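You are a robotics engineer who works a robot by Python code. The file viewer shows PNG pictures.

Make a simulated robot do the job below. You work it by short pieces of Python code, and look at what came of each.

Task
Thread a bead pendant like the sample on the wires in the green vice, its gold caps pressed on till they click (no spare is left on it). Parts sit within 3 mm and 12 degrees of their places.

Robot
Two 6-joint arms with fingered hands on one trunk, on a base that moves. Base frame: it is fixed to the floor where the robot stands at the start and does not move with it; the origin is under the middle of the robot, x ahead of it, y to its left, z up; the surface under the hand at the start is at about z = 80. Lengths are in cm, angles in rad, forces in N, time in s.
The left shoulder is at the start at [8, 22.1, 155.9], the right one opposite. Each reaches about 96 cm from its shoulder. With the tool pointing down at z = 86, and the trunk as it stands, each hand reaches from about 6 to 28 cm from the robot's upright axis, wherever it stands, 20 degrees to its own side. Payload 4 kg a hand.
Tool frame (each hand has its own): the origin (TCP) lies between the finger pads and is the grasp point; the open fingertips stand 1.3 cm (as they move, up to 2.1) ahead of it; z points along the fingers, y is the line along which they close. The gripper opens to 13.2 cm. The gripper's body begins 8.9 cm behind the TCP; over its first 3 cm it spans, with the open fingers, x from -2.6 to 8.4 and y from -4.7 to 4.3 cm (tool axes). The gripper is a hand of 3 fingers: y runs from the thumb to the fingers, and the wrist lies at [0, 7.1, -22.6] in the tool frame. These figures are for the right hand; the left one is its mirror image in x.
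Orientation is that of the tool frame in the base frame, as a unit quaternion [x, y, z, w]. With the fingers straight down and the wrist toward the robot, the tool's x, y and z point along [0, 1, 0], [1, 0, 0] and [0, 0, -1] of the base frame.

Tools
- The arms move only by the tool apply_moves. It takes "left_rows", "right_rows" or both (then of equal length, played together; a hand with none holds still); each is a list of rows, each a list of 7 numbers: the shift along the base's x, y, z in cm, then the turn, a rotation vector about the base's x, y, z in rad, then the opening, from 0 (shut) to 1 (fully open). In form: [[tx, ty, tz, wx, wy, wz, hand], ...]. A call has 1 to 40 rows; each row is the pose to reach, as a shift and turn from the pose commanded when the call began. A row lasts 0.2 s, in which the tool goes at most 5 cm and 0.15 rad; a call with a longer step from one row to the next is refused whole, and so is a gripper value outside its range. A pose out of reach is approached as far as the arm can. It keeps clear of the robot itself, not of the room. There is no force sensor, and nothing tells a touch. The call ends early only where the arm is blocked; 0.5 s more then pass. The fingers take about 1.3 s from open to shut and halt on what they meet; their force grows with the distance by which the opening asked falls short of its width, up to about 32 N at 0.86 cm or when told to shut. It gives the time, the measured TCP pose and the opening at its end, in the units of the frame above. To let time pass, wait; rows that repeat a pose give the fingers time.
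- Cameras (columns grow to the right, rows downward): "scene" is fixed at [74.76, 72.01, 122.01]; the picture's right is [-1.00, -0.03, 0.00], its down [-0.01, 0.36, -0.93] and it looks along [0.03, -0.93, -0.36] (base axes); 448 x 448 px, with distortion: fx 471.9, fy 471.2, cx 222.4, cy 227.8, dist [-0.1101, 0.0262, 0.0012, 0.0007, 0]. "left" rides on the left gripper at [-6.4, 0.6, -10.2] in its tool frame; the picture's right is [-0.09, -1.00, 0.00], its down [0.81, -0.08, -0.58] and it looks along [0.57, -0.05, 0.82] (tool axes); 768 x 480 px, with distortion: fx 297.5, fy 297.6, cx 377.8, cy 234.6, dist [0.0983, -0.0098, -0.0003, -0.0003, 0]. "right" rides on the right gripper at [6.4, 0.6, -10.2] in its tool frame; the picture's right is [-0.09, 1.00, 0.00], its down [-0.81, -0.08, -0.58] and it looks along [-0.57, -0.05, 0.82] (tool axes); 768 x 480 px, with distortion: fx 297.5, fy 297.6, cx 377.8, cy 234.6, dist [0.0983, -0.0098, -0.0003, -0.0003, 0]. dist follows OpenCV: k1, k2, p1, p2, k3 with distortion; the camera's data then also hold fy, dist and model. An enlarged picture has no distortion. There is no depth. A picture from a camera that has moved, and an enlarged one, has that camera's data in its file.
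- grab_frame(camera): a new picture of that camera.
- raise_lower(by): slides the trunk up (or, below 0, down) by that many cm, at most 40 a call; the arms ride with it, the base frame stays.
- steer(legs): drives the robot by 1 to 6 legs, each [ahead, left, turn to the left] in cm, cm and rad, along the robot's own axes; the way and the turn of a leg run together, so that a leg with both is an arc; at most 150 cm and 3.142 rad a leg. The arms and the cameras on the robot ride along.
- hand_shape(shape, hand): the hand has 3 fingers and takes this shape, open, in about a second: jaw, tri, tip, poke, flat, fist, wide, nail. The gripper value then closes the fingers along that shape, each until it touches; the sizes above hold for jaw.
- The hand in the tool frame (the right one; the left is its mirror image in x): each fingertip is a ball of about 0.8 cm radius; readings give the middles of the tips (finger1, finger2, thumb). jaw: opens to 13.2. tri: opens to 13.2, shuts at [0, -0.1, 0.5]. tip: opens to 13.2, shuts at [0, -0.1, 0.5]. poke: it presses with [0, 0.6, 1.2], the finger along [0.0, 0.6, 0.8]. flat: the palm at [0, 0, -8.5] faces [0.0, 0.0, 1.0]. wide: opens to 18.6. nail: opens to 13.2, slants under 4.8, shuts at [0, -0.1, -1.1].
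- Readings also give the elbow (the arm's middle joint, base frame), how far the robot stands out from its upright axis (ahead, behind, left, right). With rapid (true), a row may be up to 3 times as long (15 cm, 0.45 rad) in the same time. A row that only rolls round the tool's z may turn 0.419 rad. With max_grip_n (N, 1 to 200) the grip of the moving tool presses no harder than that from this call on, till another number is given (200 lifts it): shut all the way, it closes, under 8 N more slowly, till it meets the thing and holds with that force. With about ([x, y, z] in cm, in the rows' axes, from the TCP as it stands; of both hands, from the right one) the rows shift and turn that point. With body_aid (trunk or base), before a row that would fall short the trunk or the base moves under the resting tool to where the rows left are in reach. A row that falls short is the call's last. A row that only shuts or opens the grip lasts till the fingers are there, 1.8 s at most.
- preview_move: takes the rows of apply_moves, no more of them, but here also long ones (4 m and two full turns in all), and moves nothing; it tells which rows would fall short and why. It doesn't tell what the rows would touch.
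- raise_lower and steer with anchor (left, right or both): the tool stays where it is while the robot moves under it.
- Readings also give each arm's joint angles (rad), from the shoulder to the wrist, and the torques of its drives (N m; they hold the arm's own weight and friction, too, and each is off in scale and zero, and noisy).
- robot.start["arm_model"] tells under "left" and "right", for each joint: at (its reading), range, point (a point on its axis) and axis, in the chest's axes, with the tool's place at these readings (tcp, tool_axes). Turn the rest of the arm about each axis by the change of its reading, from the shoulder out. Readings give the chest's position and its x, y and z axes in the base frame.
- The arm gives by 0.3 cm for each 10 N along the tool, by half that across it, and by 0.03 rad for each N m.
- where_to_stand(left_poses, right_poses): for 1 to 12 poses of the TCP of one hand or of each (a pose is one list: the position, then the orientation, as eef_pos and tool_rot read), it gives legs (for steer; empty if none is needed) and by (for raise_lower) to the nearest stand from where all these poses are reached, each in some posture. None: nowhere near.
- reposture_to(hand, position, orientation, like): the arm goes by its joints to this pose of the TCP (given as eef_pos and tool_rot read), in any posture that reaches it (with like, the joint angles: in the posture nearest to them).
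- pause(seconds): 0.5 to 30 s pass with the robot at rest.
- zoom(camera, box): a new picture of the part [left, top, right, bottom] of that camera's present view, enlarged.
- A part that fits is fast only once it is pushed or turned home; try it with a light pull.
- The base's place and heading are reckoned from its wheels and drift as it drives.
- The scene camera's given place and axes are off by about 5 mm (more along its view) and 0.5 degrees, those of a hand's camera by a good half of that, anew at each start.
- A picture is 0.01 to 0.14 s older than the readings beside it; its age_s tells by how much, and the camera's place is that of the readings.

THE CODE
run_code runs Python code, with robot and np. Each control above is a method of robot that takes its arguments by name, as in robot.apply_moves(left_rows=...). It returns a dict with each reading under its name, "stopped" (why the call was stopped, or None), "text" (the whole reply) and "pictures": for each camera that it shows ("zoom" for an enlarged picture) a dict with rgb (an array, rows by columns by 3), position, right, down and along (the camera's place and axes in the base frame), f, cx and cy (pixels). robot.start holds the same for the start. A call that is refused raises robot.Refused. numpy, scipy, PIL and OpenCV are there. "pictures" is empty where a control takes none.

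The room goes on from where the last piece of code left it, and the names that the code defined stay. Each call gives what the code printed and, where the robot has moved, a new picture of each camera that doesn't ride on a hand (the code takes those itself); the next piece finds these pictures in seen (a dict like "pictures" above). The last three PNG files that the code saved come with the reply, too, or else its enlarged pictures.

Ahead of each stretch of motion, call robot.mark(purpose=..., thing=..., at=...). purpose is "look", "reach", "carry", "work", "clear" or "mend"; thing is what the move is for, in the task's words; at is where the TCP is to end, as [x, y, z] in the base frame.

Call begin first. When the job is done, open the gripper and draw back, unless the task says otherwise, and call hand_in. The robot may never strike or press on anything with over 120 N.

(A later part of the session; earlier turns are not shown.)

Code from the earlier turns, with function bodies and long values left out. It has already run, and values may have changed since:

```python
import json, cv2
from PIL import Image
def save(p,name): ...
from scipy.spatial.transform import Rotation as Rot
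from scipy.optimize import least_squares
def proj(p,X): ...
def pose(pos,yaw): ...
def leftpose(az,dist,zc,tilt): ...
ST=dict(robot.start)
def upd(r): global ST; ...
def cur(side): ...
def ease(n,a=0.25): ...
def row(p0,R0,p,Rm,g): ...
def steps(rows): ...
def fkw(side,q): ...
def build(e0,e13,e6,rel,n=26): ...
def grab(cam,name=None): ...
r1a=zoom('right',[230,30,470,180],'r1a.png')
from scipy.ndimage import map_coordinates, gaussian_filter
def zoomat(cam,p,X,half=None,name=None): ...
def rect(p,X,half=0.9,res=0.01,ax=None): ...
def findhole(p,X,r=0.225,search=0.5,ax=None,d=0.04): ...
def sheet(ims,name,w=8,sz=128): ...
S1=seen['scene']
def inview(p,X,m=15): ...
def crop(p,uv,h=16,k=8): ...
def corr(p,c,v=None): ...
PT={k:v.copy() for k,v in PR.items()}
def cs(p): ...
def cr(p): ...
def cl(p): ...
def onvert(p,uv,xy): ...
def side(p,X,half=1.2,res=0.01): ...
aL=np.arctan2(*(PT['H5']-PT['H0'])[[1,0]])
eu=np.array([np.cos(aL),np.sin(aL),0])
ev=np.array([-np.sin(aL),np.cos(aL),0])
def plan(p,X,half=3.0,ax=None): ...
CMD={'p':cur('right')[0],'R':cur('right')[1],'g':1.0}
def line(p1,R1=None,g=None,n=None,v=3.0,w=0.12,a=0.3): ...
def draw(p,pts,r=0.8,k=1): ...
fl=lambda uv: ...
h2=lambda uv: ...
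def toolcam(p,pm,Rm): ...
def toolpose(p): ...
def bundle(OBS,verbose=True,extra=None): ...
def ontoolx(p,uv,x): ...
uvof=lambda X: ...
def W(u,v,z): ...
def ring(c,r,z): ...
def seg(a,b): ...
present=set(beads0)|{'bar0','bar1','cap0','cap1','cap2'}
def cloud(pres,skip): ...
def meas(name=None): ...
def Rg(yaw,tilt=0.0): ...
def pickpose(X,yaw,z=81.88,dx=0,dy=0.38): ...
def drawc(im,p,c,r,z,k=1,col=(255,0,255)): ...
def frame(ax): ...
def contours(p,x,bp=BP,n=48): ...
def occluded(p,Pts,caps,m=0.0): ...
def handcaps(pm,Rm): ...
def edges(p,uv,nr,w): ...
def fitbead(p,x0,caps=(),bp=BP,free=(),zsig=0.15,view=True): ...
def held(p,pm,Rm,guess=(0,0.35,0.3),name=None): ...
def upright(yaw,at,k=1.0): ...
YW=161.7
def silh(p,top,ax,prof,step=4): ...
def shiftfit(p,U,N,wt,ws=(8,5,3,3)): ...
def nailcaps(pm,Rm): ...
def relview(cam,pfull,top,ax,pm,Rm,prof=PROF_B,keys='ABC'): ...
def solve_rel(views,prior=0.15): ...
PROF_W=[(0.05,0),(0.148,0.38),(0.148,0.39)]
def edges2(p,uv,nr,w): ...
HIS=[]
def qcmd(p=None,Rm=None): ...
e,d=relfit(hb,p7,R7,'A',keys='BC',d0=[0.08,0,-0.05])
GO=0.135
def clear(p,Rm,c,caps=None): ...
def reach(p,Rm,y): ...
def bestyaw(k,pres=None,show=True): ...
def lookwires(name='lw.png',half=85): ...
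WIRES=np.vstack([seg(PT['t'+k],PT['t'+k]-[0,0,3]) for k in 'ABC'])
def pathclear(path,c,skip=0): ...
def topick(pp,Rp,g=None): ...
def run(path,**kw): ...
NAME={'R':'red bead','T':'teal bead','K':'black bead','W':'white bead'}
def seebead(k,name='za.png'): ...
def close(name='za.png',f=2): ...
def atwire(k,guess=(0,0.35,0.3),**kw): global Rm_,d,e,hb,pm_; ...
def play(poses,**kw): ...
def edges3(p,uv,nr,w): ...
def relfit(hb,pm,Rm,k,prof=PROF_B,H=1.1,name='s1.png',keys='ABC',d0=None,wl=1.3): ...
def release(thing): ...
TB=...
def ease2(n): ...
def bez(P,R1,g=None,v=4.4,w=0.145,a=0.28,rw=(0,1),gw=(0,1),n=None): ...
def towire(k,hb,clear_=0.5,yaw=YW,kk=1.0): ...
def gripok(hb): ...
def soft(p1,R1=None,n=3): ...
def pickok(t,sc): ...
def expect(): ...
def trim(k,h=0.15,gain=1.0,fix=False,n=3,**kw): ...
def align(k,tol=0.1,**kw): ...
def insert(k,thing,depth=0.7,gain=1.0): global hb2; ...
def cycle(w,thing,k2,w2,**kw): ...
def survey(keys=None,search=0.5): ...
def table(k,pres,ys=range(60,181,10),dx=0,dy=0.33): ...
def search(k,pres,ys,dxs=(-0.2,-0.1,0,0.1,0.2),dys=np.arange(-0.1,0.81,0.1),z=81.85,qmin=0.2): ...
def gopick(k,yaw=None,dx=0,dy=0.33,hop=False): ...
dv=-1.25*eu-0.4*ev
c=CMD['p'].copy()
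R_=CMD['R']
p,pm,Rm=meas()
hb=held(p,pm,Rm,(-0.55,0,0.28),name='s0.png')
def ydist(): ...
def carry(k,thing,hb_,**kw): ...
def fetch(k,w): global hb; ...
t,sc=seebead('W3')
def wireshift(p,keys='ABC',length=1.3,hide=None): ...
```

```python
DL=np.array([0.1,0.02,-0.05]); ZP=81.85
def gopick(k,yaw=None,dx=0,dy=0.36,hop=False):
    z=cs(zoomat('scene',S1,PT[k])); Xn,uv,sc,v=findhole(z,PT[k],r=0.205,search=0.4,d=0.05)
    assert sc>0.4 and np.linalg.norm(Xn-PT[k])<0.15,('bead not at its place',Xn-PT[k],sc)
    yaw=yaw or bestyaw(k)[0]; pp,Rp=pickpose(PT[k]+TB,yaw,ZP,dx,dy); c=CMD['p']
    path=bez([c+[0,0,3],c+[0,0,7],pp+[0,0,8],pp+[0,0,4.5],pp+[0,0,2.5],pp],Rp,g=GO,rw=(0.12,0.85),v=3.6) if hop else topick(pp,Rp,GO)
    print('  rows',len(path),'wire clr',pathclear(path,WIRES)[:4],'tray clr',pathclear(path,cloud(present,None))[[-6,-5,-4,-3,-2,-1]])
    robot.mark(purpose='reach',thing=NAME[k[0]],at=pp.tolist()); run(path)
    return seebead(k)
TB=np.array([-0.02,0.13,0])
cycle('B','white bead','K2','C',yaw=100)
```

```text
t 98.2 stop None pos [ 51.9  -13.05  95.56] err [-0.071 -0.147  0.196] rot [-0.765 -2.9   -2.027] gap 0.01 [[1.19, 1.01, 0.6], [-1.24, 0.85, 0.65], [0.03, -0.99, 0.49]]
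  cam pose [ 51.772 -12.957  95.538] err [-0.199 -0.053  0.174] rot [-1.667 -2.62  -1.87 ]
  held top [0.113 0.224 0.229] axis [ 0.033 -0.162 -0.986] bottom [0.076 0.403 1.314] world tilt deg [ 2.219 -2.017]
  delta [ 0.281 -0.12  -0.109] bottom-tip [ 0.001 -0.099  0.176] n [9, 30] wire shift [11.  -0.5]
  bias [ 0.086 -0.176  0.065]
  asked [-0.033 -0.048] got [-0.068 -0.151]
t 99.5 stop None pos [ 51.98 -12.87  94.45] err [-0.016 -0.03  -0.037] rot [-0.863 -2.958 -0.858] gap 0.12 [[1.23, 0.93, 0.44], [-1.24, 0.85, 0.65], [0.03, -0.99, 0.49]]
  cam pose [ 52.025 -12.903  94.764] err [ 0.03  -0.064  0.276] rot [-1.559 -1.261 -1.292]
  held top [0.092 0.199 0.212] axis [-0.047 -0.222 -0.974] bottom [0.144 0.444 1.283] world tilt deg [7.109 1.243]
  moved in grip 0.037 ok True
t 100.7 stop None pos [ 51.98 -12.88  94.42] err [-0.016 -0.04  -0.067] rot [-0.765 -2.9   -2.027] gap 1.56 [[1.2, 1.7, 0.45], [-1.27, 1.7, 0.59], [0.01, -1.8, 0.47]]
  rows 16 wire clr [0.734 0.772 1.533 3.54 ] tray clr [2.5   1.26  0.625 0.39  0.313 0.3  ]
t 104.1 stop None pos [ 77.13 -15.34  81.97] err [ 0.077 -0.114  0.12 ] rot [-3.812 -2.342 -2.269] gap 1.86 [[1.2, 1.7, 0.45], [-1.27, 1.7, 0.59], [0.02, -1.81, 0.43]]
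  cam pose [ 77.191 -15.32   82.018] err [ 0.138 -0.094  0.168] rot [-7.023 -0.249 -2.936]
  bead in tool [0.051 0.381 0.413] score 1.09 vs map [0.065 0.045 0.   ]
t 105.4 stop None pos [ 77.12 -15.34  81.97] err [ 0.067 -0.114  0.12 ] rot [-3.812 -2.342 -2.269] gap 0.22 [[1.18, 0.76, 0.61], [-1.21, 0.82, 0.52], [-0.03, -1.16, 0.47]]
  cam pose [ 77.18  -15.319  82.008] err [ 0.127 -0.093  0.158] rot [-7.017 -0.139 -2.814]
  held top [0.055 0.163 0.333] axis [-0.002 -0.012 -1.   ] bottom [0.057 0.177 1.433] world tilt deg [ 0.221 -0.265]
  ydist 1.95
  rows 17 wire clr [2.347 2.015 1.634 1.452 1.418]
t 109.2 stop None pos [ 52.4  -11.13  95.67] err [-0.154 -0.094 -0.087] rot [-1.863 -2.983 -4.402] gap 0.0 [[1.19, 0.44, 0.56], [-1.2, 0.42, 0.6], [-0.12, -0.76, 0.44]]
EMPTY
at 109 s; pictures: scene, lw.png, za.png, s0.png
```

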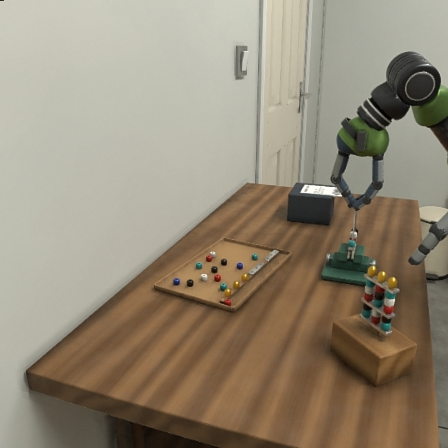

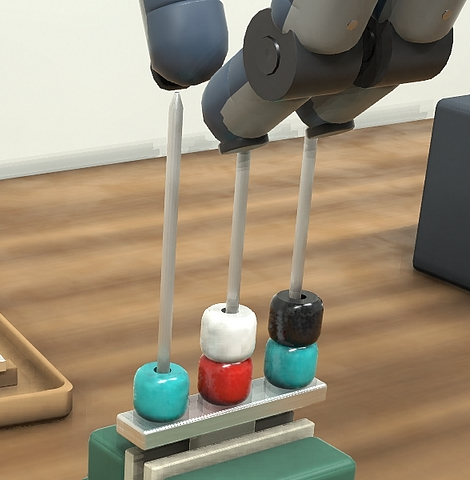

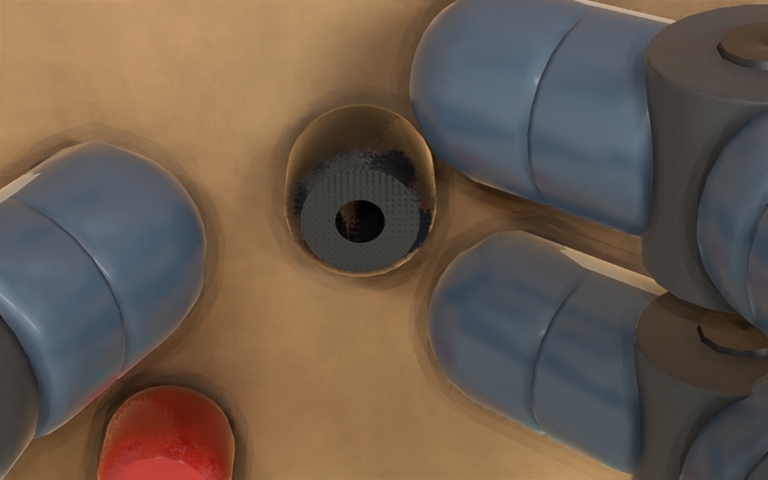

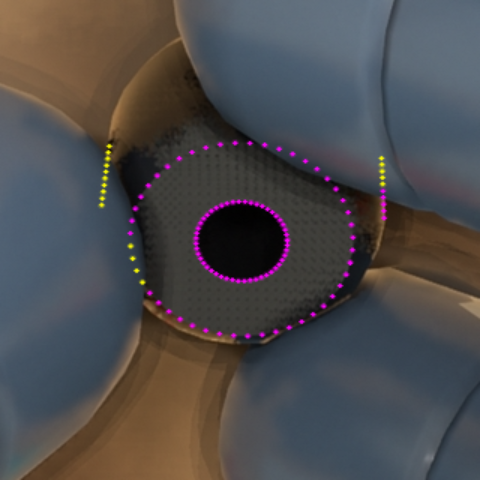

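```python
present.add('K2')
z=cs(zoomat('scene',S1,PT['K2'],name='zt.png')); Xn,uv,sc,v=findhole(z,PT['K2'],r=0.205,search=0.9,d=0.05); print(Xn-PT['K2'],sc)
ims=survey()
ZP=81.70
def seebead(k,name='za.png'):
    p,pm,Rm=meas(); z=zoomat('right',p,PT[k],half=64); Xn,uv,sc,v=findhole(cr(z),PT[k],r=0.205,search=0.45,d=0.035)
    x,bp,im=fitbead(cr(z),[*Xn,0,0],handcaps(pm,Rm),zsig=0.3); t=Rm.T@(Xn-pm); t2=Rm.T@(x[:3]-pm)
    print('  bead in tool',t,'by size',t2,'tilt',np.degrees(x[3:]),'score',round(sc,2),'vs map',Xn-PT[k])
    if name: save(z,name)
    return (t+t2)/2,sc
def carry(k,thing,hb_,**kw):
    path,p1=towire(k,hb_,**kw)
    print('  rows',len(path),'wire clr',pathclear(path,WIRES)[-5:])
    robot.mark(purpose='carry',thing=thing,at=p1.tolist()); run(path)
    if ydist()<1.4: print('EMPTY'); return False
    atwire(k); return True
def fetch(k,w,guess=(0,0.35,0.25),ymax=2.15):
    global hb
    hb=close('s0.png'); print('  ydist',round(ydist(),2))
    if not (hb['ax'][2]<-0.96 and hb['top'][2]<0.3): print('GRIP NOT OK'); return False
    robot.mark(purpose='carry',thing=NAME[k[0]],at=(PT['t'+w]+[0,0,1.8]).tolist()); c=CMD['p'].copy()
    play([(c+[0,0,h],CMD['R'],0) for h in (0.08,0.16,0.26,0.45,0.8)]); p,pm,Rm=meas(); hb=held(p,pm,Rm,guess,name='s0.png'); print('  ydist',round(ydist(),2))
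    if 1.7<ydist()<ymax and hb['ax'][2]<-0.96 and hb['top'][2]<0.4:
        present.discard(k); return carry(w,NAME[k[0]],hb)
    print('HOLD NOT OK'); return False
```

```text
[0.045 0.005 0.   ] 1.356295108795166
B1 [-0.005  0.005] 0.96 | B2 [-0.025  0.005] 1.03 | K2 [0.045 0.005] 1.35 | K3 [-0.005  0.005] 1.45 | K4 [-0.005 -0.005] 1.58 | R2 [-0.015  0.015] 0.88 | R3 [-0.015  0.005] 0.98 | R4 [-0.005 -0.005] 1.11 | T3 [-0.005  0.015] 1.01 | T4 [-0.015  0.005] 0.98 | T5 [-0.015  0.015] 1.07 | W1 [-0.025  0.015] 0.56 | W2 [-0.025  0.015] 0.56 |
at 109 s; pictures: zt.png
```

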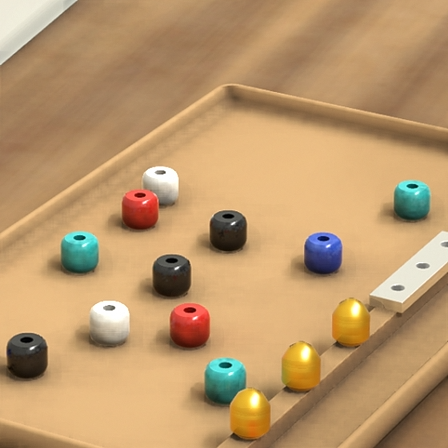

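```python
PT['K2']=PT['K2']+[0.06,0,0]
t,sc=gopick('K2',100)
if pickok(t,sc): fetch('K2','C')
```

```text
rows 16 wire clr [1.513 2.038 2.972 4.439] tray clr [2.4   1.193 0.6   0.401 0.265 0.239]
t 112.5 stop None pos [ 77.08 -15.36  81.81] err [-0.033 -0.134  0.11 ] rot [-3.812 -2.342 -4.263] gap 1.93 [[1.15, 1.73, 0.56], [-1.18, 1.63, 0.54], [0.0, -1.82, 0.38]]
  cam pose [ 77.209 -15.282  81.758] err [ 0.096 -0.056  0.058] rot [-3.253 -2.975 -4.536]
  bead in tool [0.112 0.32  0.153] by size [0.097 0.317 0.186] tilt [-1.179 -0.902] score 1.08 vs map [-0.025  0.015  0.   ]
t 113.4 stop None pos [ 77.1  -15.37  81.82] err [-0.013 -0.144  0.12 ] rot [-3.812 -2.342 -4.263] gap 0.6 [[1.19, 0.97, 0.5], [-1.23, 1.0, 0.42], [-0.03, -1.23, 0.34]]
  cam pose [ 77.227 -15.287  81.772] err [ 0.114 -0.061  0.072] rot [-3.723 -3.715 -4.579]
  held top [0.05  0.207 0.163] axis [-0.062 -0.089 -0.994] bottom [0.119 0.305 1.257] world tilt deg [ 4.177 -4.239]
  ydist 2.22
t 114.8 stop None pos [ 77.16 -15.36  82.49] err [ 0.047 -0.134 -0.01 ] rot [-3.809 -2.34  -8.416] gap 0.45 [[1.18, 0.89, 0.44], [-1.23, 0.81, 0.46], [-0.03, -1.23, 0.34]]
  cam pose [ 77.253 -15.3    82.539] err [ 0.139 -0.074  0.039] rot [-3.135 -3.205 -5.98 ]
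  held top [0.029 0.138 0.265] axis [-0.066 -0.153 -0.986] bottom [0.101 0.307 1.35 ] world tilt deg [ 5.087 -7.965]
  ydist 2.08
  rows 15 wire clr [2.105 1.778 1.433 1.273 1.244]
t 118.2 stop None pos [ 52.51 -11.15  96.01] err [ 0.075 -0.055  0.221] rot [ 3.779 -4.916 -1.054] gap 0.44 [[1.18, 0.89, 0.44], [-1.23, 0.81, 0.46], [-0.01, -1.09, 0.35]]
  cam pose [ 52.582 -11.197  95.881] err [ 0.147 -0.102  0.092] rot [ 0.928 -1.892 -1.67 ]
  held top [ 0.416  0.633 -0.184] axis [-0.018 -0.005 -1.   ] bottom [0.436 0.639 0.915] world tilt deg [-9.167  0.01 ]
  delta [ 0.332  0.473 -0.091] bottom-tip [-0.046  0.264  0.855] n [0, 9] wire shift [10.25  2.  ]
  bias [ 0.481  0.374 -0.   ]
at 118 s; pictures: scene, za.png, s0.png, s1.png
```

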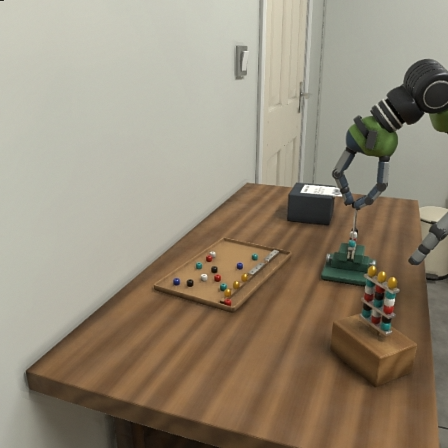

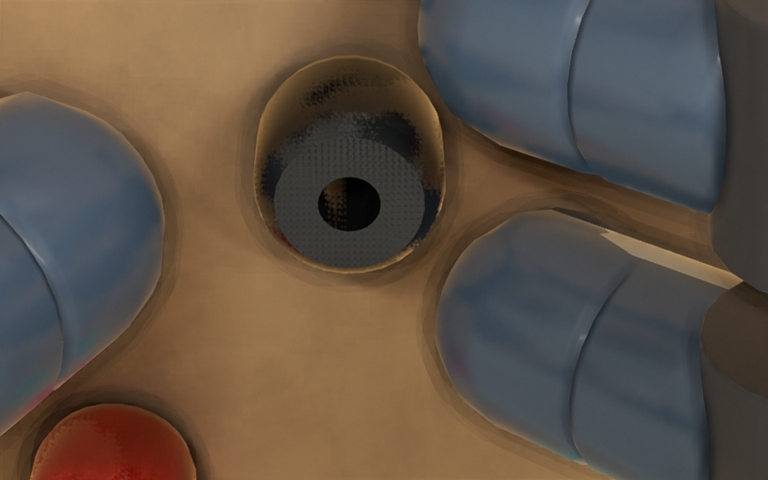

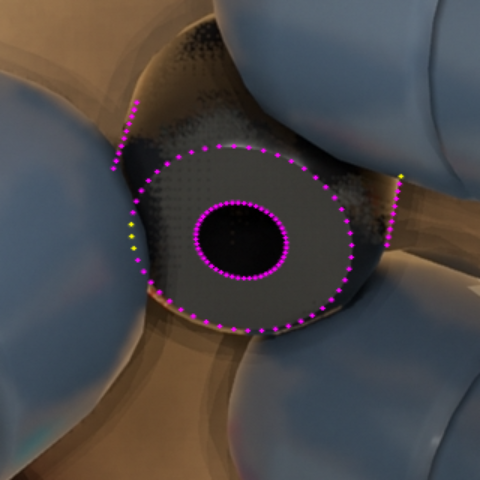

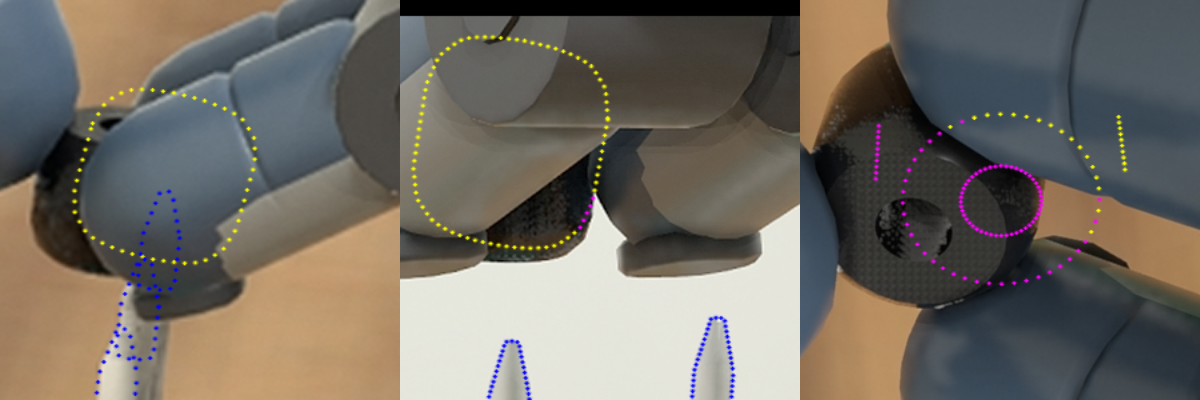

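```python
def held(p,pm,Rm,guess=(0,0.3,0.25),name=None,ax0=(0,-0.06,-1)):
    Xb=pm+Rm@guess; z=cr(zoomat('right',p,Xb)); caps=handcaps(pm,Rm); a0=Rm@np.array(ax0)
    im,g=rect(z,Xb,1.0,0.01,(Rm[:,0],Rm[:,1])); I=np.log(gaussian_filter(im.astype(np.float32),(1.5,1.5,0))+15)
    gx=np.gradient(I,axis=1); gy=np.gradient(I,axis=0); t=np.linspace(0,2*np.pi,40,endpoint=False); best=[]
    cx,cy=np.meshgrid(np.arange(68,133,2),np.arange(68,133,2)); sc=np.zeros(cx.shape)
    for r_,w_ in((20.3,1.0),(49.5,0.7)):
        for a in t:
            xi=np.round(cx+r_*np.cos(a)).astype(int); yi=np.round(cy+r_*np.sin(a)).astype(int)
            sc+=w_*np.tanh(np.linalg.norm(gx[yi,xi]*np.cos(a)+gy[yi,xi]*np.sin(a),axis=-1)/0.03)
    i=np.unravel_index(sc.argmax(),sc.shape); X=Xb+g[cx[i]]*Rm[:,0]+g[cy[i]]*Rm[:,1]
    x,bp,im=fitbead(z,[*X,a0[0]/a0[2],a0[1]/a0[2]],caps)
    ax=np.r_[x[3:],1]; ax/=np.linalg.norm(ax); top=Rm.T@(x[:3]-pm); at=Rm.T@ax; bot=top-1.1*at
    print('  held top',top,'axis',at,'bottom',bot,'world tilt deg',np.degrees(x[3:]))
    if name: Image.fromarray(cv2.resize(im,None,fx=1.25,fy=1.25)).save(name)
    return dict(top=top,ax=at,bot=bot,im=im)
HIS.pop(); atwire('C',guess=(0.03,0.2,0.26))
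```

```text
cam pose [ 52.582 -11.197  95.881] err [ 0.147 -0.102  0.092] rot [ 0.928 -1.892 -1.67 ]
  held top [0.039 0.15  0.244] axis [-0.071 -0.141 -0.988] bottom [0.117 0.304 1.33 ] world tilt deg [-0.728  0.442]
  delta [ 0.065 -0.044  0.011] bottom-tip [ 0.169 -0.051  0.621] n [24, 36] wire shift [10.25  2.  ]
  bias [ 0.215 -0.145  0.102]
at 118 s; pictures: s1.png
```

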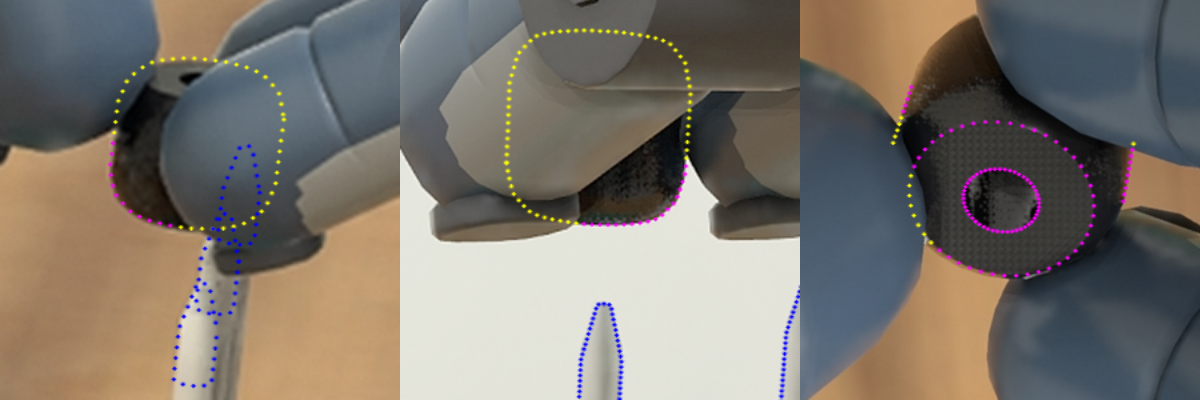

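```python
WBS={'A':np.array([0.03,-0.14,0.02]),'B':np.array([0.03,-0.10,0.03]),'C':np.array([0.12,-0.10,0.02])}
def expect():
    k,bias=HIS[-1][0],HIS[-1][4]; x=e.copy(); x[:2]+=0.5*(WBS[k]-bias)[:2]; return x
def towire(k,hb,clear_=0.5,yaw=YW,kk=1.0):
    R1=upright(yaw,hb['ax'],kk); p1=PT['t'+k]+[0,0,clear_]-R1@hb['bot']-WBS[k]
    c=CMD['p']; d=c-p1; d[2]=0; d/=np.linalg.norm(d)
    return bez([c+[0,0,4],c+[0,0,11],p1+d*9+[0,0,4.5],p1+[0,0,3.2],p1+[0,0,1.6],p1],R1,rw=(0.05,0.92),v=4.2),p1
cycle('C','black bead',None,None)
```

```text
t 118.9 stop None pos [ 52.36 -11.15  95.37] err [ 0.047 -0.083  0.072] rot [ 0.997 -4.468 -1.284] gap 0.38 [[1.18, 0.89, 0.44], [-1.15, 0.7, 0.52], [-0.01, -1.18, 0.35]]
  cam pose [ 52.353 -11.121  95.334] err [ 0.04  -0.054  0.036] rot [ 0.37  -3.335 -1.26 ]
  held top [0.051 0.102 0.248] axis [-0.058 -0.198 -0.978] bottom [0.115 0.321 1.324] world tilt deg [ 2.148 -1.276]
  delta [ 0.146 -0.049  0.042] bottom-tip [0.008 0.027 0.109] n [21, 31] wire shift [11.  2.]
  bias [ 0.191 -0.103  0.078]
  asked [-0.122  0.028] got [-0.161  0.078]
t 120.1 stop None pos [ 52.24 -11.27  94.79] err [-0.101 -0.175  0.301] rot [ 2.309 -6.172 -2.814] gap 0.38 [[1.18, 0.89, 0.44], [-1.15, 0.7, 0.52], [-0.01, -1.18, 0.35]]
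  cam pose [ 52.399 -11.22   94.687] err [ 0.058 -0.125  0.197] rot [ 1.111 -2.91  -2.847]
  held top [0.061 0.094 0.238] axis [-0.013 -0.189 -0.982] bottom [0.076 0.303 1.318] world tilt deg [ 0.859 -3.577]
  moved in grip 0.009 ok True
t 121.4 stop None pos [ 52.25 -11.26  94.78] err [-0.091 -0.165  0.291] rot [ 0.059 -2.794 -4.152] gap 1.73 [[1.17, 1.67, 0.52], [-1.15, 1.65, 0.6], [0.02, -1.84, 0.39]]
at 121 s; pictures: scene, s1.png, lw.png
```

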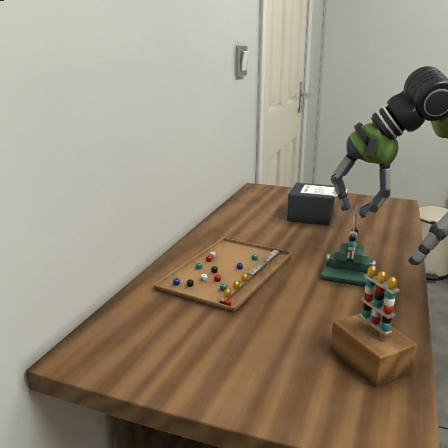

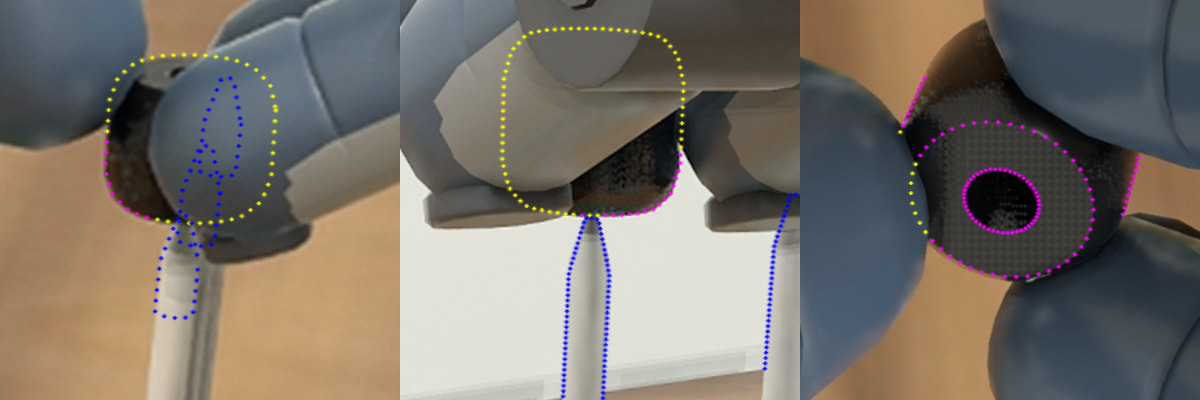

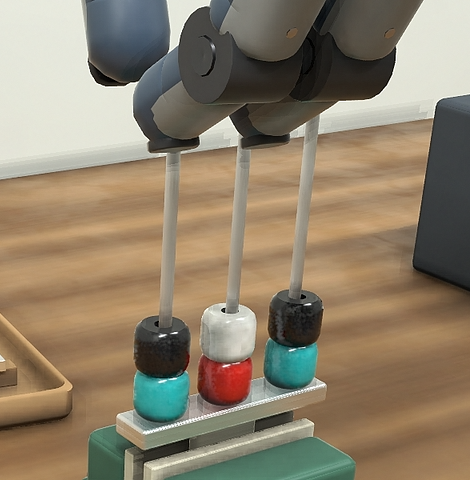

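```python
ZBAR=np.mean([PT['H%d'%i][2] for i in range(6)])
def barpts(x,bp,n=28):
    Rb=Rot.from_rotvec(x[3:6]).as_matrix(); t=np.linspace(0,2*np.pi,n,endpoint=False); P=[];T=[];Kd=[]
    for s in(-1,0,1):
        P.append(np.c_[s*bp['p']+bp['rh']*np.cos(t),bp['rh']*np.sin(t),0*t]); T.append(np.c_[-np.sin(t),np.cos(t),0*t]); Kd+=[0]*n
    u=np.linspace(-1,1,30)*(bp['L']-0.1); v=np.linspace(-1,1,8)*(bp['W']-0.1)
    for s in(-1,1):
        P.append(np.c_[u,0*u+s*bp['W'],0*u]); T.append(np.tile([1.,0,0],(30,1))); Kd+=[1]*30
        P.append(np.c_[0*v+s*bp['L'],v,0*v]); T.append(np.tile([0,1.,0],(8,1))); Kd+=[2]*8
    return x[:3]+np.vstack(P)@Rb.T,np.vstack(T)@Rb.T,np.array(Kd)
BARP=dict(p=1.89,rh=0.22,L=2.8,W=0.56)
def fitbar(p,x0,caps=(),free=(),zsig=0.2,ws=(22,14,8,5,4)):
    x=np.array(x0,float); bp=dict(BARP); xi=x.copy()
    for w in ws:
        Pts,Tn,kind=barpts(x,bp); uv=proj(p,Pts); tv=proj(p,Pts+0.01*Tn)-uv; nr=np.c_[tv[:,1],-tv[:,0]]; nr/=np.linalg.norm(nr,axis=1)[:,None]
        s,g=edges(p,uv,nr,w); tg=uv+s[:,None]*nr; H,W_=p['rgb'].shape[:2]
        wt=(~occluded(p,Pts,caps,0.03))*np.clip(g/0.08,0,1)*np.array([1,0.6,0.6])[kind]*((uv>4)&(uv<[W_-4,H-4])).all(1)
        def f(y):
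            b=dict(bp); b.update(zip(free,y[6:])); dr=(Rot.from_rotvec(y[3:6])*Rot.from_rotvec(xi[3:6]).inv()).as_rotvec()
            return np.r_[wt*((proj(p,barpts(y[:6],b)[0])-tg)*nr).sum(1),(y[2]-xi[2])/zsig,dr[:2]/0.15]
        so=least_squares(f,np.r_[x,[bp[k] for k in free]],loss='cauchy',f_scale=1.0); x=so.x[:6]; bp.update(zip(free,so.x[6:]))
    im=p['rgb'].copy(); uv=proj(p,barpts(x,bp)[0])
    for q,w_ in zip(uv,wt): cv2.circle(im,(int(q[0]*8),int(q[1]*8)),8,(255,0,255) if w_>0.2 else (255,255,0),-1,cv2.LINE_AA,3)
    return x,bp,im
x,bp,im=fitbar(cr(r1a),[*PT['H1'],0,0,aL],free=('p','rh','L','W'),zsig=0.001); print(x,bp); Image.fromarray(im).save('s1.png')
BARP.update(bp)
GB=0.125
capsB=[([1.2,1.6,0.53],[1.2,3.25,-1.15],0.8),([-1.2,1.6,0.53],[-1.2,3.25,-1.15],0.8),([0,-1.68,0.4],[0,-2.75,-1.4],0.88)]
for tilt in(0,0.04,0.08):
  for dy in (0,0.05,0.1):
    Rm=Rg(152.7,tilt); pp=np.r_[PT['H1'][:2],81.43]-Rm@[0,dy,0.46]
    print(tilt,dy,pp,[round(clear(pp,Rm,cloud(present,None),[c]),2) for c in capsB])
```

```text
[ 67.229 -17.868  81.576  -0.      0.005   1.095] {'p': np.float64(1.8921117088174217), 'rh': np.float64(0.20691894280023626), 'L': np.float64(2.791312937196053), 'W': np.float64(0.6062887852265095)}
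0 0 [ 67.237 -17.819  81.89 ] [np.float64(0.08), np.float64(0.08), np.float64(0.25)]
0 0.05 [ 67.281 -17.842  81.89 ] [np.float64(0.12), np.float64(0.12), np.float64(0.3)]
0 0.1 [ 67.326 -17.865  81.89 ] [np.float64(0.15), np.float64(0.15), np.float64(0.35)]
0.04 0 [ 67.253 -17.828  81.89 ] [np.float64(0.15), np.float64(0.15), np.float64(0.26)]
0.04 0.05 [ 67.297 -17.85   81.888] [np.float64(0.19), np.float64(0.19), np.float64(0.31)]
0.04 0.1 [ 67.342 -17.873  81.886] [np.float64(0.15), np.float64(0.15), np.float64(0.36)]
0.08 0 [ 67.269 -17.836  81.889] [np.float64(0.22), np.float64(0.22), np.float64(0.27)]
0.08 0.05 [ 67.314 -17.859  81.885] [np.float64(0.19), np.float64(0.19), np.float64(0.32)]
0.08 0.1 [ 67.358 -17.882  81.881] [np.float64(0.14), np.float64(0.14), np.float64(0.37)]
at 121 s; pictures: s1.png
```

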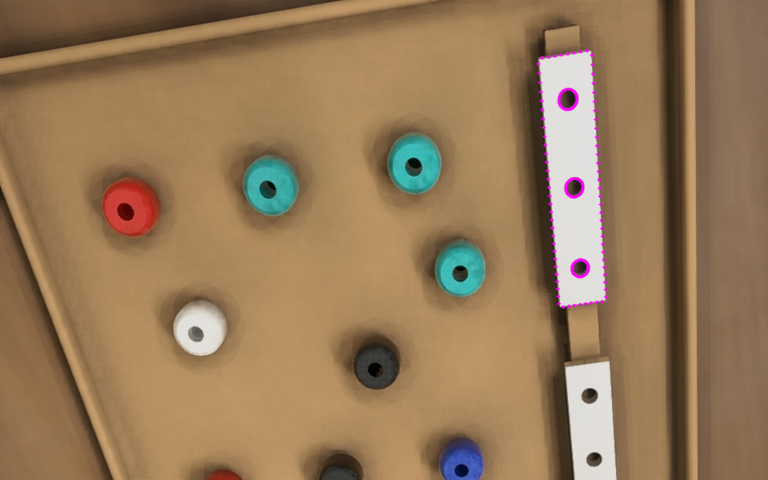

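```python
def seebar(guessX,yaw,name='za.png',Rb0=None):
    p,pm,Rm=meas(); X=guessX(pm,Rm) if callable(guessX) else guessX
    z=cr(zoomat('right',p,X,half=110)); rv=Rot.from_matrix(Rb0(Rm)).as_rotvec() if Rb0 else [0,0,yaw]
    x,bp,im=fitbar(z,[*X,*rv],handcaps(pm,Rm)); Image.fromarray(im).save(name)
    Rb=Rot.from_rotvec(x[3:]).as_matrix(); t=Rm.T@(x[:3]-pm); Rt=Rm.T@Rb
    print('  bar top in tool',t,'long axis',Rt[:,0],'normal',Rt[:,2],'world',x[:3],'yaw',np.degrees(np.arctan2(Rb[1,0],Rb[0,0])),'n',Rb[:,2])
    return dict(top=t,R=Rt,im=im,X=x[:3],Rb=Rb),pm,Rm
def gobar(hk):
    Rm=Rg(152.7,0.03); pp=np.r_[(PT[hk]+TB)[:2],81.42]-Rm@[0,0.05,0.46]+[0,0,1.05]
    path=topick(pp,Rm,0.13); print(pathclear(path,WIRES)[:4],pathclear(path,cloud(present,None))[-4:])
    robot.mark(purpose='reach',thing='spacer bar',at=(pp-[0,0,1.05]).tolist()); run(path)
    return seebar(PT[hk],aL)
bb,pm,Rm=gobar('H1')
```

```text
[0.916 1.047 2.149 4.198] [1.738 0.915 0.6   0.544]
t 124.2 stop None pos [ 67.24 -17.85  82.83] err [-0.033 -0.132 -0.098] rot [-5.715 -5.321 -3.155] gap 1.78 [[1.17, 1.67, 0.52], [-1.18, 1.72, 0.57], [0.02, -1.84, 0.39]]
  cam pose [ 67.192 -17.861  82.952] err [-0.082 -0.143  0.023] rot [-5.218 -4.344 -0.153]
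  bar top in tool [-0.034 -0.021  1.333] long axis [-1.     0.     0.001] normal [-0.001  0.006 -1.   ] world [ 67.196 -17.829  81.619] yaw 62.699605808726794 n [ 0.017 -0.004  1.   ]
at 124 s; pictures: scene, za.png
```

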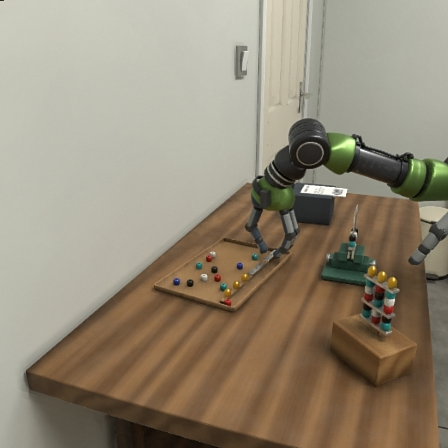

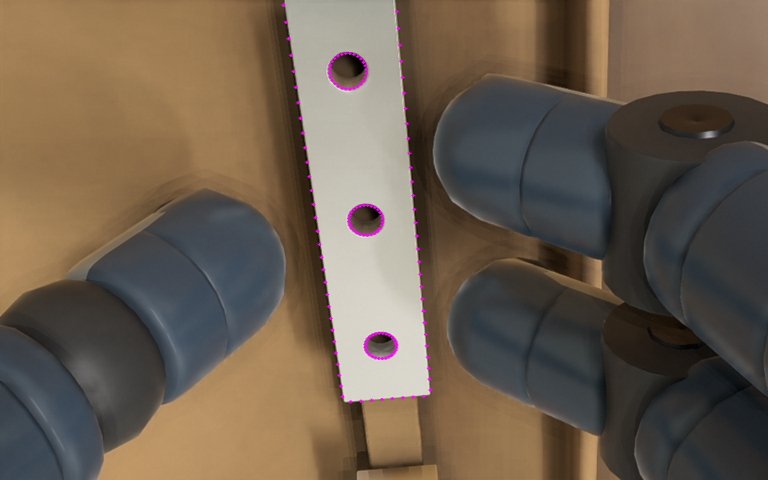

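```python
def downbar(hk):
    t=bb['top']; Rm=CMD['R']; tg=CMD['p']+Rm@(t-[0,0.05,0.29])
    play(soft(tg,n=4)); return seebar(PT[hk],aL)
bb,pm,Rm=downbar('H1')
if abs(bb['top'][2]-0.3)<0.1 and abs(bb['top'][1])<0.2:
    play([(CMD['p'],CMD['R'],0.0)],max_grip_n=3); bb,pm,Rm=seebar(PT['H1'],aL,'zb.png')
    zc=zoomat('left',grab('left'),PT['H1'],half=40); Image.fromarray(zc['rgb'][::-1,::-1]).save('zc.png')
```

```text
t 125.4 stop None pos [ 67.22 -17.83  81.81] err [-0.104 -0.124 -0.074] rot [-4.635 -7.041 -0.433] gap 1.79 [[1.17, 1.67, 0.52], [-1.18, 1.72, 0.57], [0.02, -1.84, 0.39]]
  cam pose [ 67.25  -17.831  81.939] err [-0.074 -0.125  0.056] rot [-6.511 -5.768  0.93 ]
  bar top in tool [0.02  0.106 0.311] long axis [-1.    -0.001  0.   ] normal [-0.     0.008 -1.   ] world [ 67.14  -17.798  81.631] yaw 62.71091414036908 n [ 0.014 -0.004  1.   ]
t 126.5 stop None pos [ 67.21 -17.84  81.76] err [-0.114 -0.134 -0.124] rot [-7.384 -6.373 -0.392] gap 1.04 [[1.2, 1.42, 0.46], [-1.11, 1.28, 0.43], [0.04, -1.31, 0.46]]
  cam pose [ 67.234 -17.843  81.886] err [-0.09  -0.137  0.003] rot [-6.695 -5.144  0.862]
  bar top in tool [0.008 0.019 0.242] long axis [-1.     0.024  0.002] normal [-0.002  0.022 -1.   ] world [ 67.208 -17.84   81.645] yaw 64.12066363581287 n [0.003 0.005 1.   ]
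at 127 s; pictures: scene, za.png, zb.png, zc.png
```

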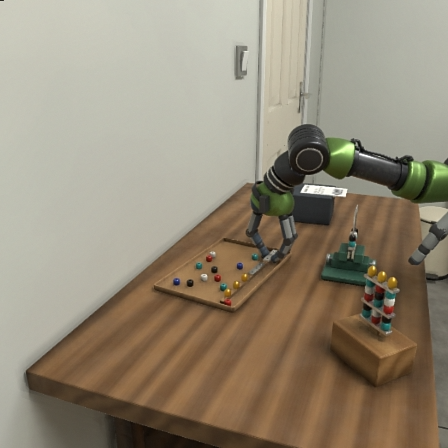

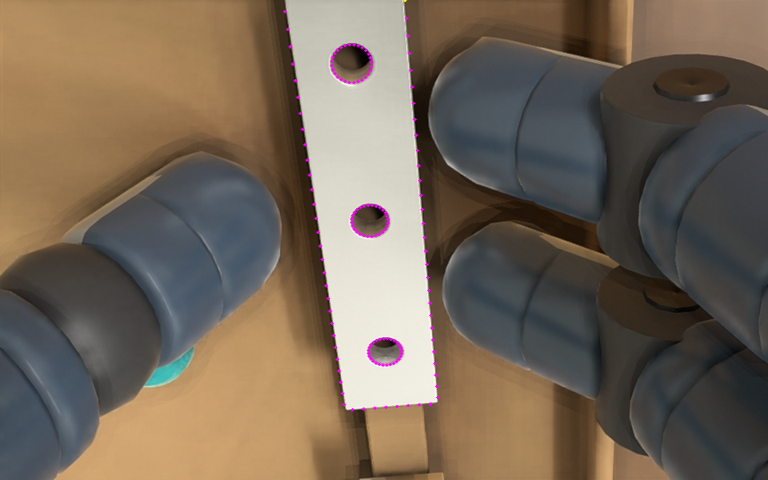

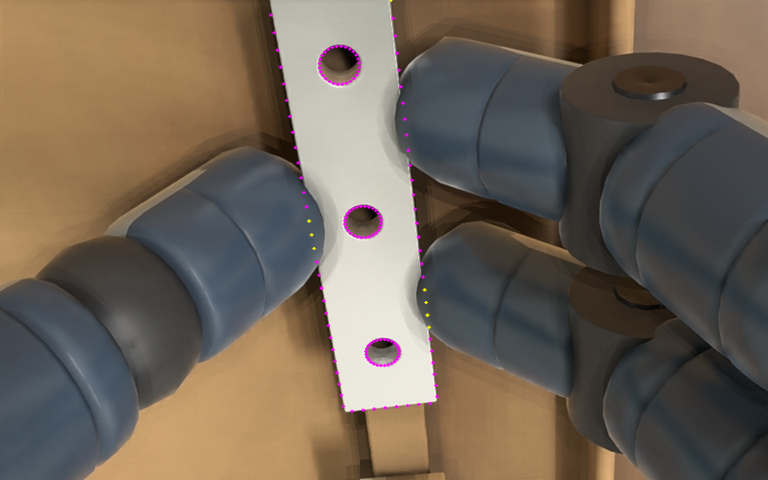

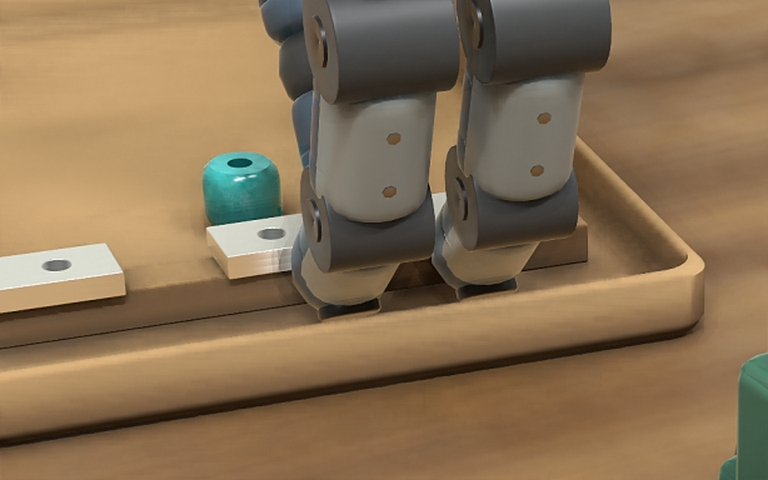

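```python
def heldbar(name='za.png'):
    return seebar(lambda pm,Rm:pm+Rm@bb['top'],0,name,Rb0=lambda Rm:Rm@bb['R'])
robot.mark(purpose='carry',thing='spacer bar',at=(PT['tB']+[0,0,1.2]).tolist()); c=CMD['p'].copy()
play([(c+[0,0,h],CMD['R'],0) for h in (0.1,0.25,0.5,0.9)]); bb,pm,Rm=heldbar()
zc=zoomat('left',grab('left'),PT['H1']+[0,0,0.8],half=40); Image.fromarray(zc['rgb'][::-1,::-1]).save('zc.png')
zb=zoomat('scene',S1,PT['H1']+[0,0,0.8],half=25,name='zb.png')
```

```text
t 127.8 stop None pos [ 67.2  -17.87  82.74] err [-0.124 -0.164 -0.044] rot [-6.755 -3.613 -3.129] gap 1.02 [[1.2, 1.42, 0.46], [-1.11, 1.28, 0.43], [0.04, -1.31, 0.46]]
  cam pose [ 67.292 -17.815  82.734] err [-0.032 -0.109 -0.05 ] rot [-3.375 -4.869 -0.972]
  bar top in tool [-0.01   0.012  0.299] long axis [-1.     0.021 -0.013] normal [ 0.014  0.037 -0.999] world [ 67.279 -17.798  82.435] yaw 63.8448287110657 n [-0.017 -0.006  1.   ]
at 128 s; pictures: scene, za.png, zc.png, zb.png
```

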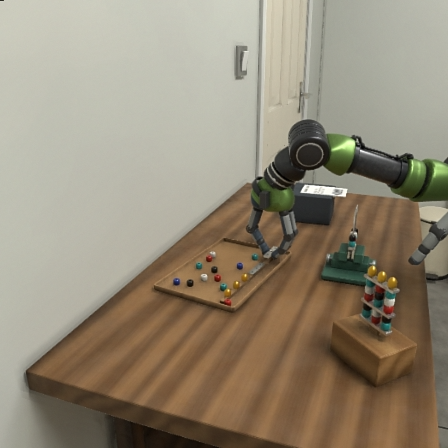

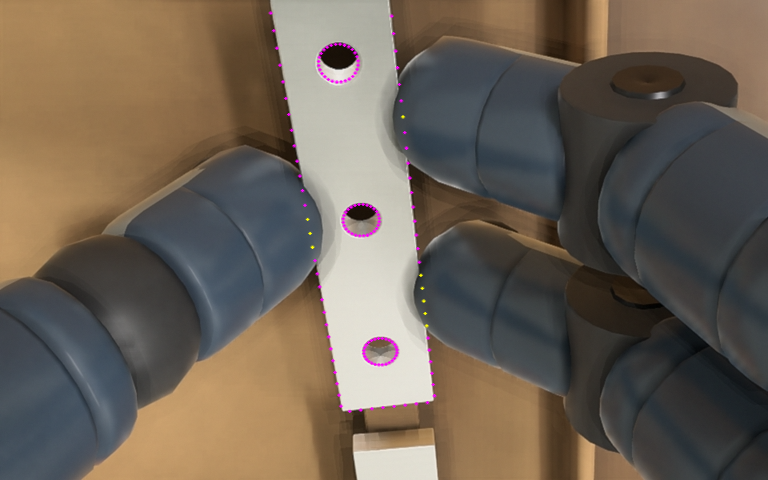

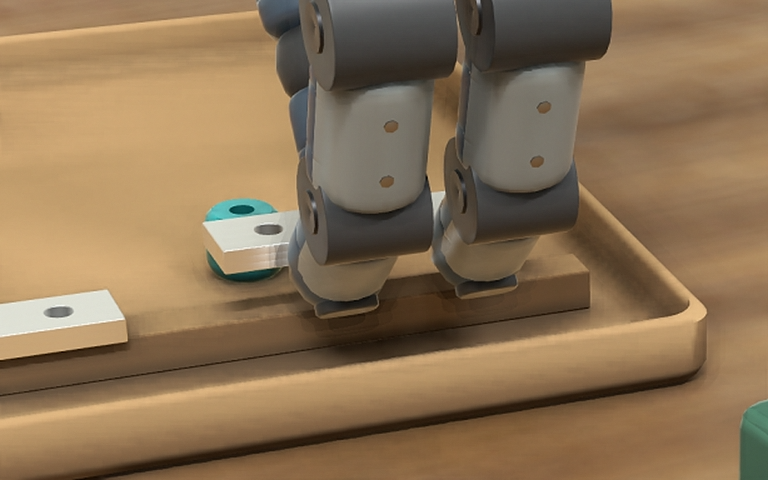

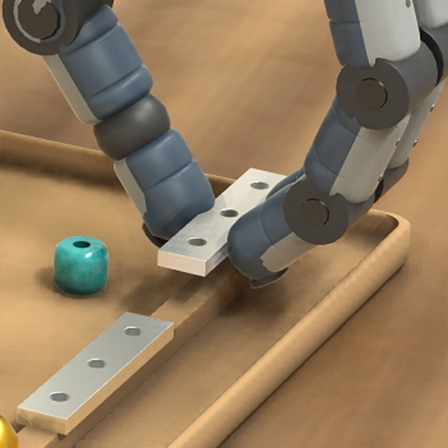

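```python
aW=np.arctan2(*(PT['tC']-PT['tA'])[[1,0]]); wu=np.array([np.cos(aW),np.sin(aW),0]); wv=np.array([-np.sin(aW),np.cos(aW),0]); RBW=Rot.from_euler('z',aW).as_matrix()
def tobar():
    R1=RBW@bb['R'].T; p1=PT['tB']+[0,0,0.33+0.55]-R1@bb['top']-WBS['B']-[0.03,0,0]
    c=CMD['p']; d=c-p1; d[2]=0; d/=np.linalg.norm(d)
    path=bez([c+[0,0,4],c+[0,0,12],p1+d*9+[0,0,5.5],p1+[0,0,3.8],p1+[0,0,2],p1],R1,rw=(0.05,0.9),v=4.0)
    print(len(path),pathclear(path,WIRES)[-7:]); robot.mark(purpose='carry',thing='spacer bar',at=p1.tolist()); run(path)
def boxlines(X,Rb,th=0.33):
    L_,W_=BARP['L'],BARP['W']; c=[np.array([a*L_,b*W_,-h]) for h in(0,th) for a,b in((-1,-1),(1,-1),(1,1),(-1,1))]
    E=[(0,1),(1,2),(2,3),(3,0),(4,5),(5,6),(6,7),(7,4),(0,4),(1,5),(2,6),(3,7)]
    return [(X+Rb@c[i],X+Rb@c[j]) for i,j in E]
def barviews(X,Rb,name='s1.png',keys='ABC'):
    lf=grab('left'); ims=[]; Z=[]
    for cam,pf in(('scene',S1),('left',lf)):
        z=zoomat(cam,pf,X-[0,0,0.5],half=25 if cam=='scene' else 45); z=cs(z) if cam=='scene' else cl(z)
        dw=np.array([0.,1.]) if cam=='scene' else wireshift(z,keys)[0]; z['cx']+=dw[0]; z['cy']+=dw[1]; Z.append(z)
        K=2 if cam=='scene' else 1; im=cv2.resize(z['rgb'],None,fx=K,fy=K,interpolation=cv2.INTER_CUBIC)
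        pts=[(q,(255,0,255)) for a,b in boxlines(X,Rb) for q in proj(z,a+(b-a)*np.linspace(0,1,int(np.linalg.norm(b-a)/0.08)+2)[:,None])]
        pts+=[(q,(0,0,255)) for j in 'ABC' for q in silh(z,PT['t'+j],[0,0,1],PROF_W+[(0.148,0.8)],step=5)[0]]
        for q,c in pts: q=(q+.5)*K-.5; cv2.circle(im,(int(q[0]*8),int(q[1]*8)),6,c,-1,cv2.LINE_AA,3)
        ims.append(im[::-1,::-1] if cam=='left' else im[208:688,208:688])
    Image.fromarray(np.hstack(ims)).save(name); return Z
present.discard('bar0'); tobar(); bb,pm,Rm=heldbar(); Z=barviews(bb['X']+DL,bb['Rb'])
```

```text
12 [5.135 3.288 2.319 1.802 1.121 0.893 0.859]
t 130.7 stop None pos [ 51.8  -13.01  95.21] err [ 0.054 -0.11   0.159] rot [ 0.742 -5.051 -3.037] gap 0.96 [[1.2, 1.42, 0.46], [-1.11, 1.28, 0.43], [0.04, -1.31, 0.46]]
  cam pose [ 51.837 -12.945  95.119] err [ 0.09  -0.045  0.068] rot [ 1.358 -5.509 -2.897]
  bar top in tool [-0.042 -0.003  0.365] long axis [-0.999  0.02  -0.025] normal [ 0.025  0.034 -0.999] world [ 51.842 -12.906  94.753] yaw 71.5162355767799 n [-0.007 -0.013  1.   ]
at 131 s; pictures: scene, za.png, s1.png
```

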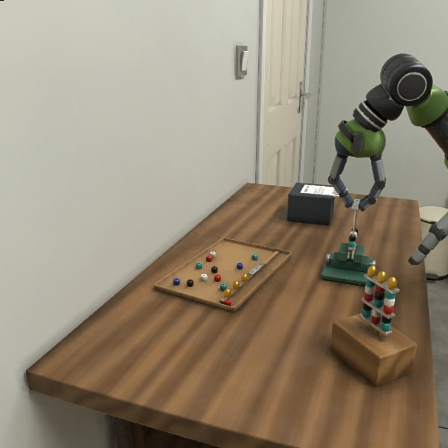

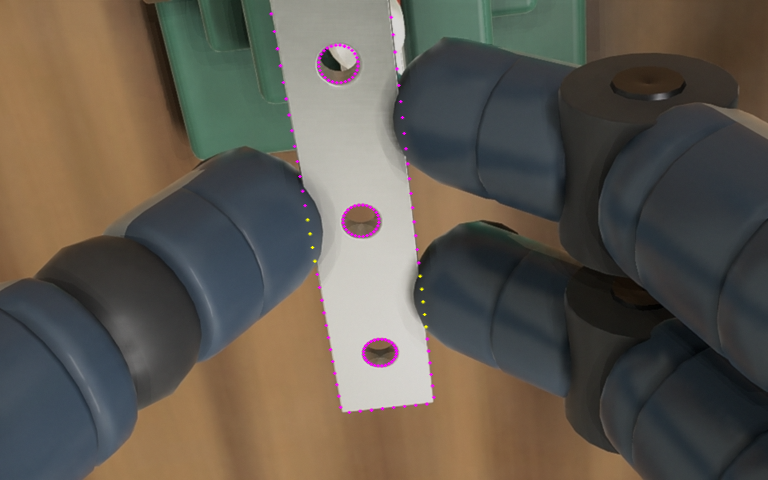

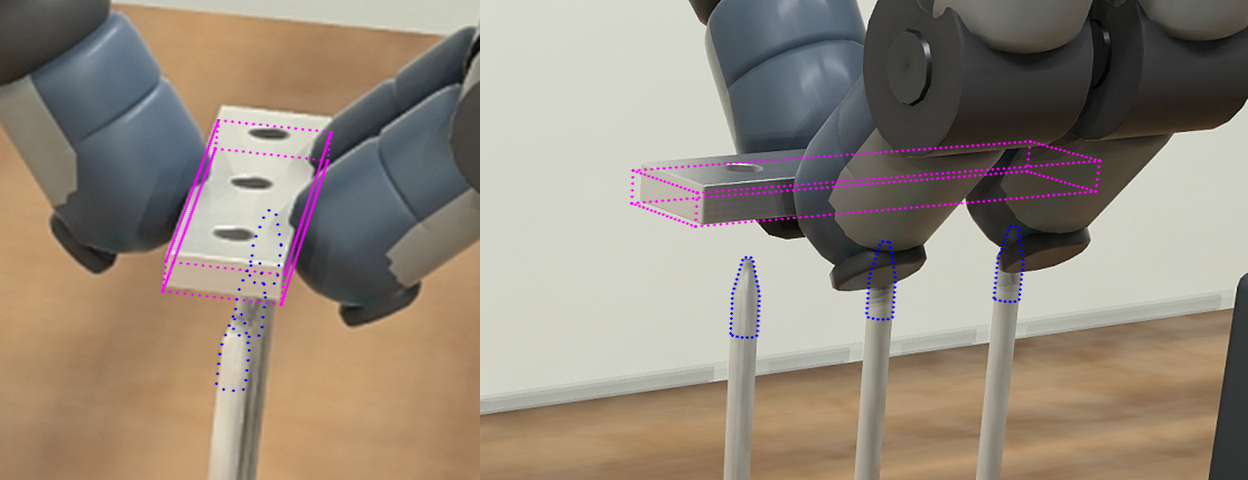

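```python
def gridfit(z,P,T,rng,pol=None,wt=None,sg=0.8):
    U=proj(z,P); tv=proj(z,P+0.01*T)-U; N=np.c_[tv[:,1],-tv[:,0]]; N/=np.linalg.norm(N,axis=1)[:,None]; wt=np.ones(len(U)) if wt is None else wt
    if pol is not None: N*=np.sign(((U-proj(z,pol))*N).sum(1))[:,None]
    I=gaussian_filter(z['rgb'].astype(np.float32).mean(2),sg); sm=lambda Q:map_coordinates(I,[Q[:,1],Q[:,0]],order=1,mode='nearest')
    def score(dd):
        g=np.tanh((sm(U+dd+1.2*N)-sm(U+dd-1.2*N))/40); return (wt*(g if pol is not None else np.abs(g))).sum()
    d0=np.array(max([(a,b) for a in range(-rng,rng+1) for b in range(-rng,rng+1)],key=lambda g:score(np.array(g))),float)
    return max([d0+[a,b] for a in np.arange(-1,1.1,0.25) for b in np.arange(-1,1.1,0.25)],key=score)
def barrel(bb,name='s1.png'):
    X=bb['X']+DL; Rb=bb['Rb']; Z=barviews(X,Rb,name); t=np.linspace(0,2*np.pi,40,endpoint=False)
    cir=np.c_[np.cos(t),np.sin(t),0*t]; tan=np.c_[-np.sin(t),np.cos(t),0*t]; obs=[]
    for s in(-1,0,1):
        c=X+Rb@[s*1.89,0,0]; dd=gridfit(Z[0],c+0.205*cir@Rb.T,tan@Rb.T,11,pol=c); obs.append((Z[0],np.array([s*1.89,0,0]),proj(Z[0],c)+dd))
    L_,W_=BARP['L'],BARP['W']; P=[np.c_[1.89+0.205*cir[:,0],0.205*cir[:,1],0*t]]; T=[tan]
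    for a,b in [((L_,-W_,0),(L_,-W_,-.33)),((L_,W_,0),(L_,W_,-.33)),((L_,-W_,-.33),(L_,W_,-.33)),((L_,W_,-.33),(1.9,W_,-.33)),((L_,-W_,0),(1.5,-W_,0)),((L_,W_,0),(1.9,W_,0))]:
        a=np.array(a);b=np.array(b); P.append(a+(b-a)*np.linspace(0.1,0.9,16)[:,None]); T.append(np.tile((b-a)/np.linalg.norm(b-a),(16,1)))
    dd=gridfit(Z[1],X+np.vstack(P)@Rb.T,np.vstack(T)@Rb.T,22); c=np.array([2.5,0,-0.1]); obs.append((Z[1],c,proj(Z[1],X+Rb@c)+dd))
    def f(y):
        R2=Rot.from_rotvec(y[3]*np.array([0,0,1])+y[4]*wv).as_matrix()@Rb
        return np.r_[np.concatenate([(proj(z,X+y[:3]+R2@c)-uv)*np.linalg.norm(X-z['position'])/z['f']/0.012 for z,c,uv in obs]),y[:3]/0.15,y[3]/0.006,y[4]/0.012]
    so=least_squares(f,np.zeros(5)); y=so.x; R2=Rot.from_rotvec(y[3]*np.array([0,0,1])+y[4]*wv).as_matrix()@Rb; X=X+y[:3]
    barviews(X,R2,name); e=X+R2@[0,0,-0.33]-PT['tB']; rv=Rot.from_matrix(R2@RBW.T).as_rotvec()
    print('  fit',y,'res',np.round(so.fun[:8],1),'\n  bottom-tip',e,'rot deg (long,cross,z)',np.degrees([rv@wu,rv@wv,rv[2]]))
    bias=X-(CMD['p']+CMD['R']@bb['top']); HIS.append(('B',CMD['p'].copy(),CMD['R'],e.copy(),bias)); print('  bias',bias)
    return e,rv
e,rv=barrel(bb)
```

```text
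fit [-0.026 -0.103  0.101 -0.002  0.014] res [-0.3  0.2  0.2  0.2  0.1 -0.3  0.   0. ] 
  bottom-tip [ 0.129 -0.002  0.571] rot deg (long,cross,z) [-0.138 -0.057 -0.334]
  bias [ 0.166 -0.128  0.119]
at 131 s; pictures: s1.png
```

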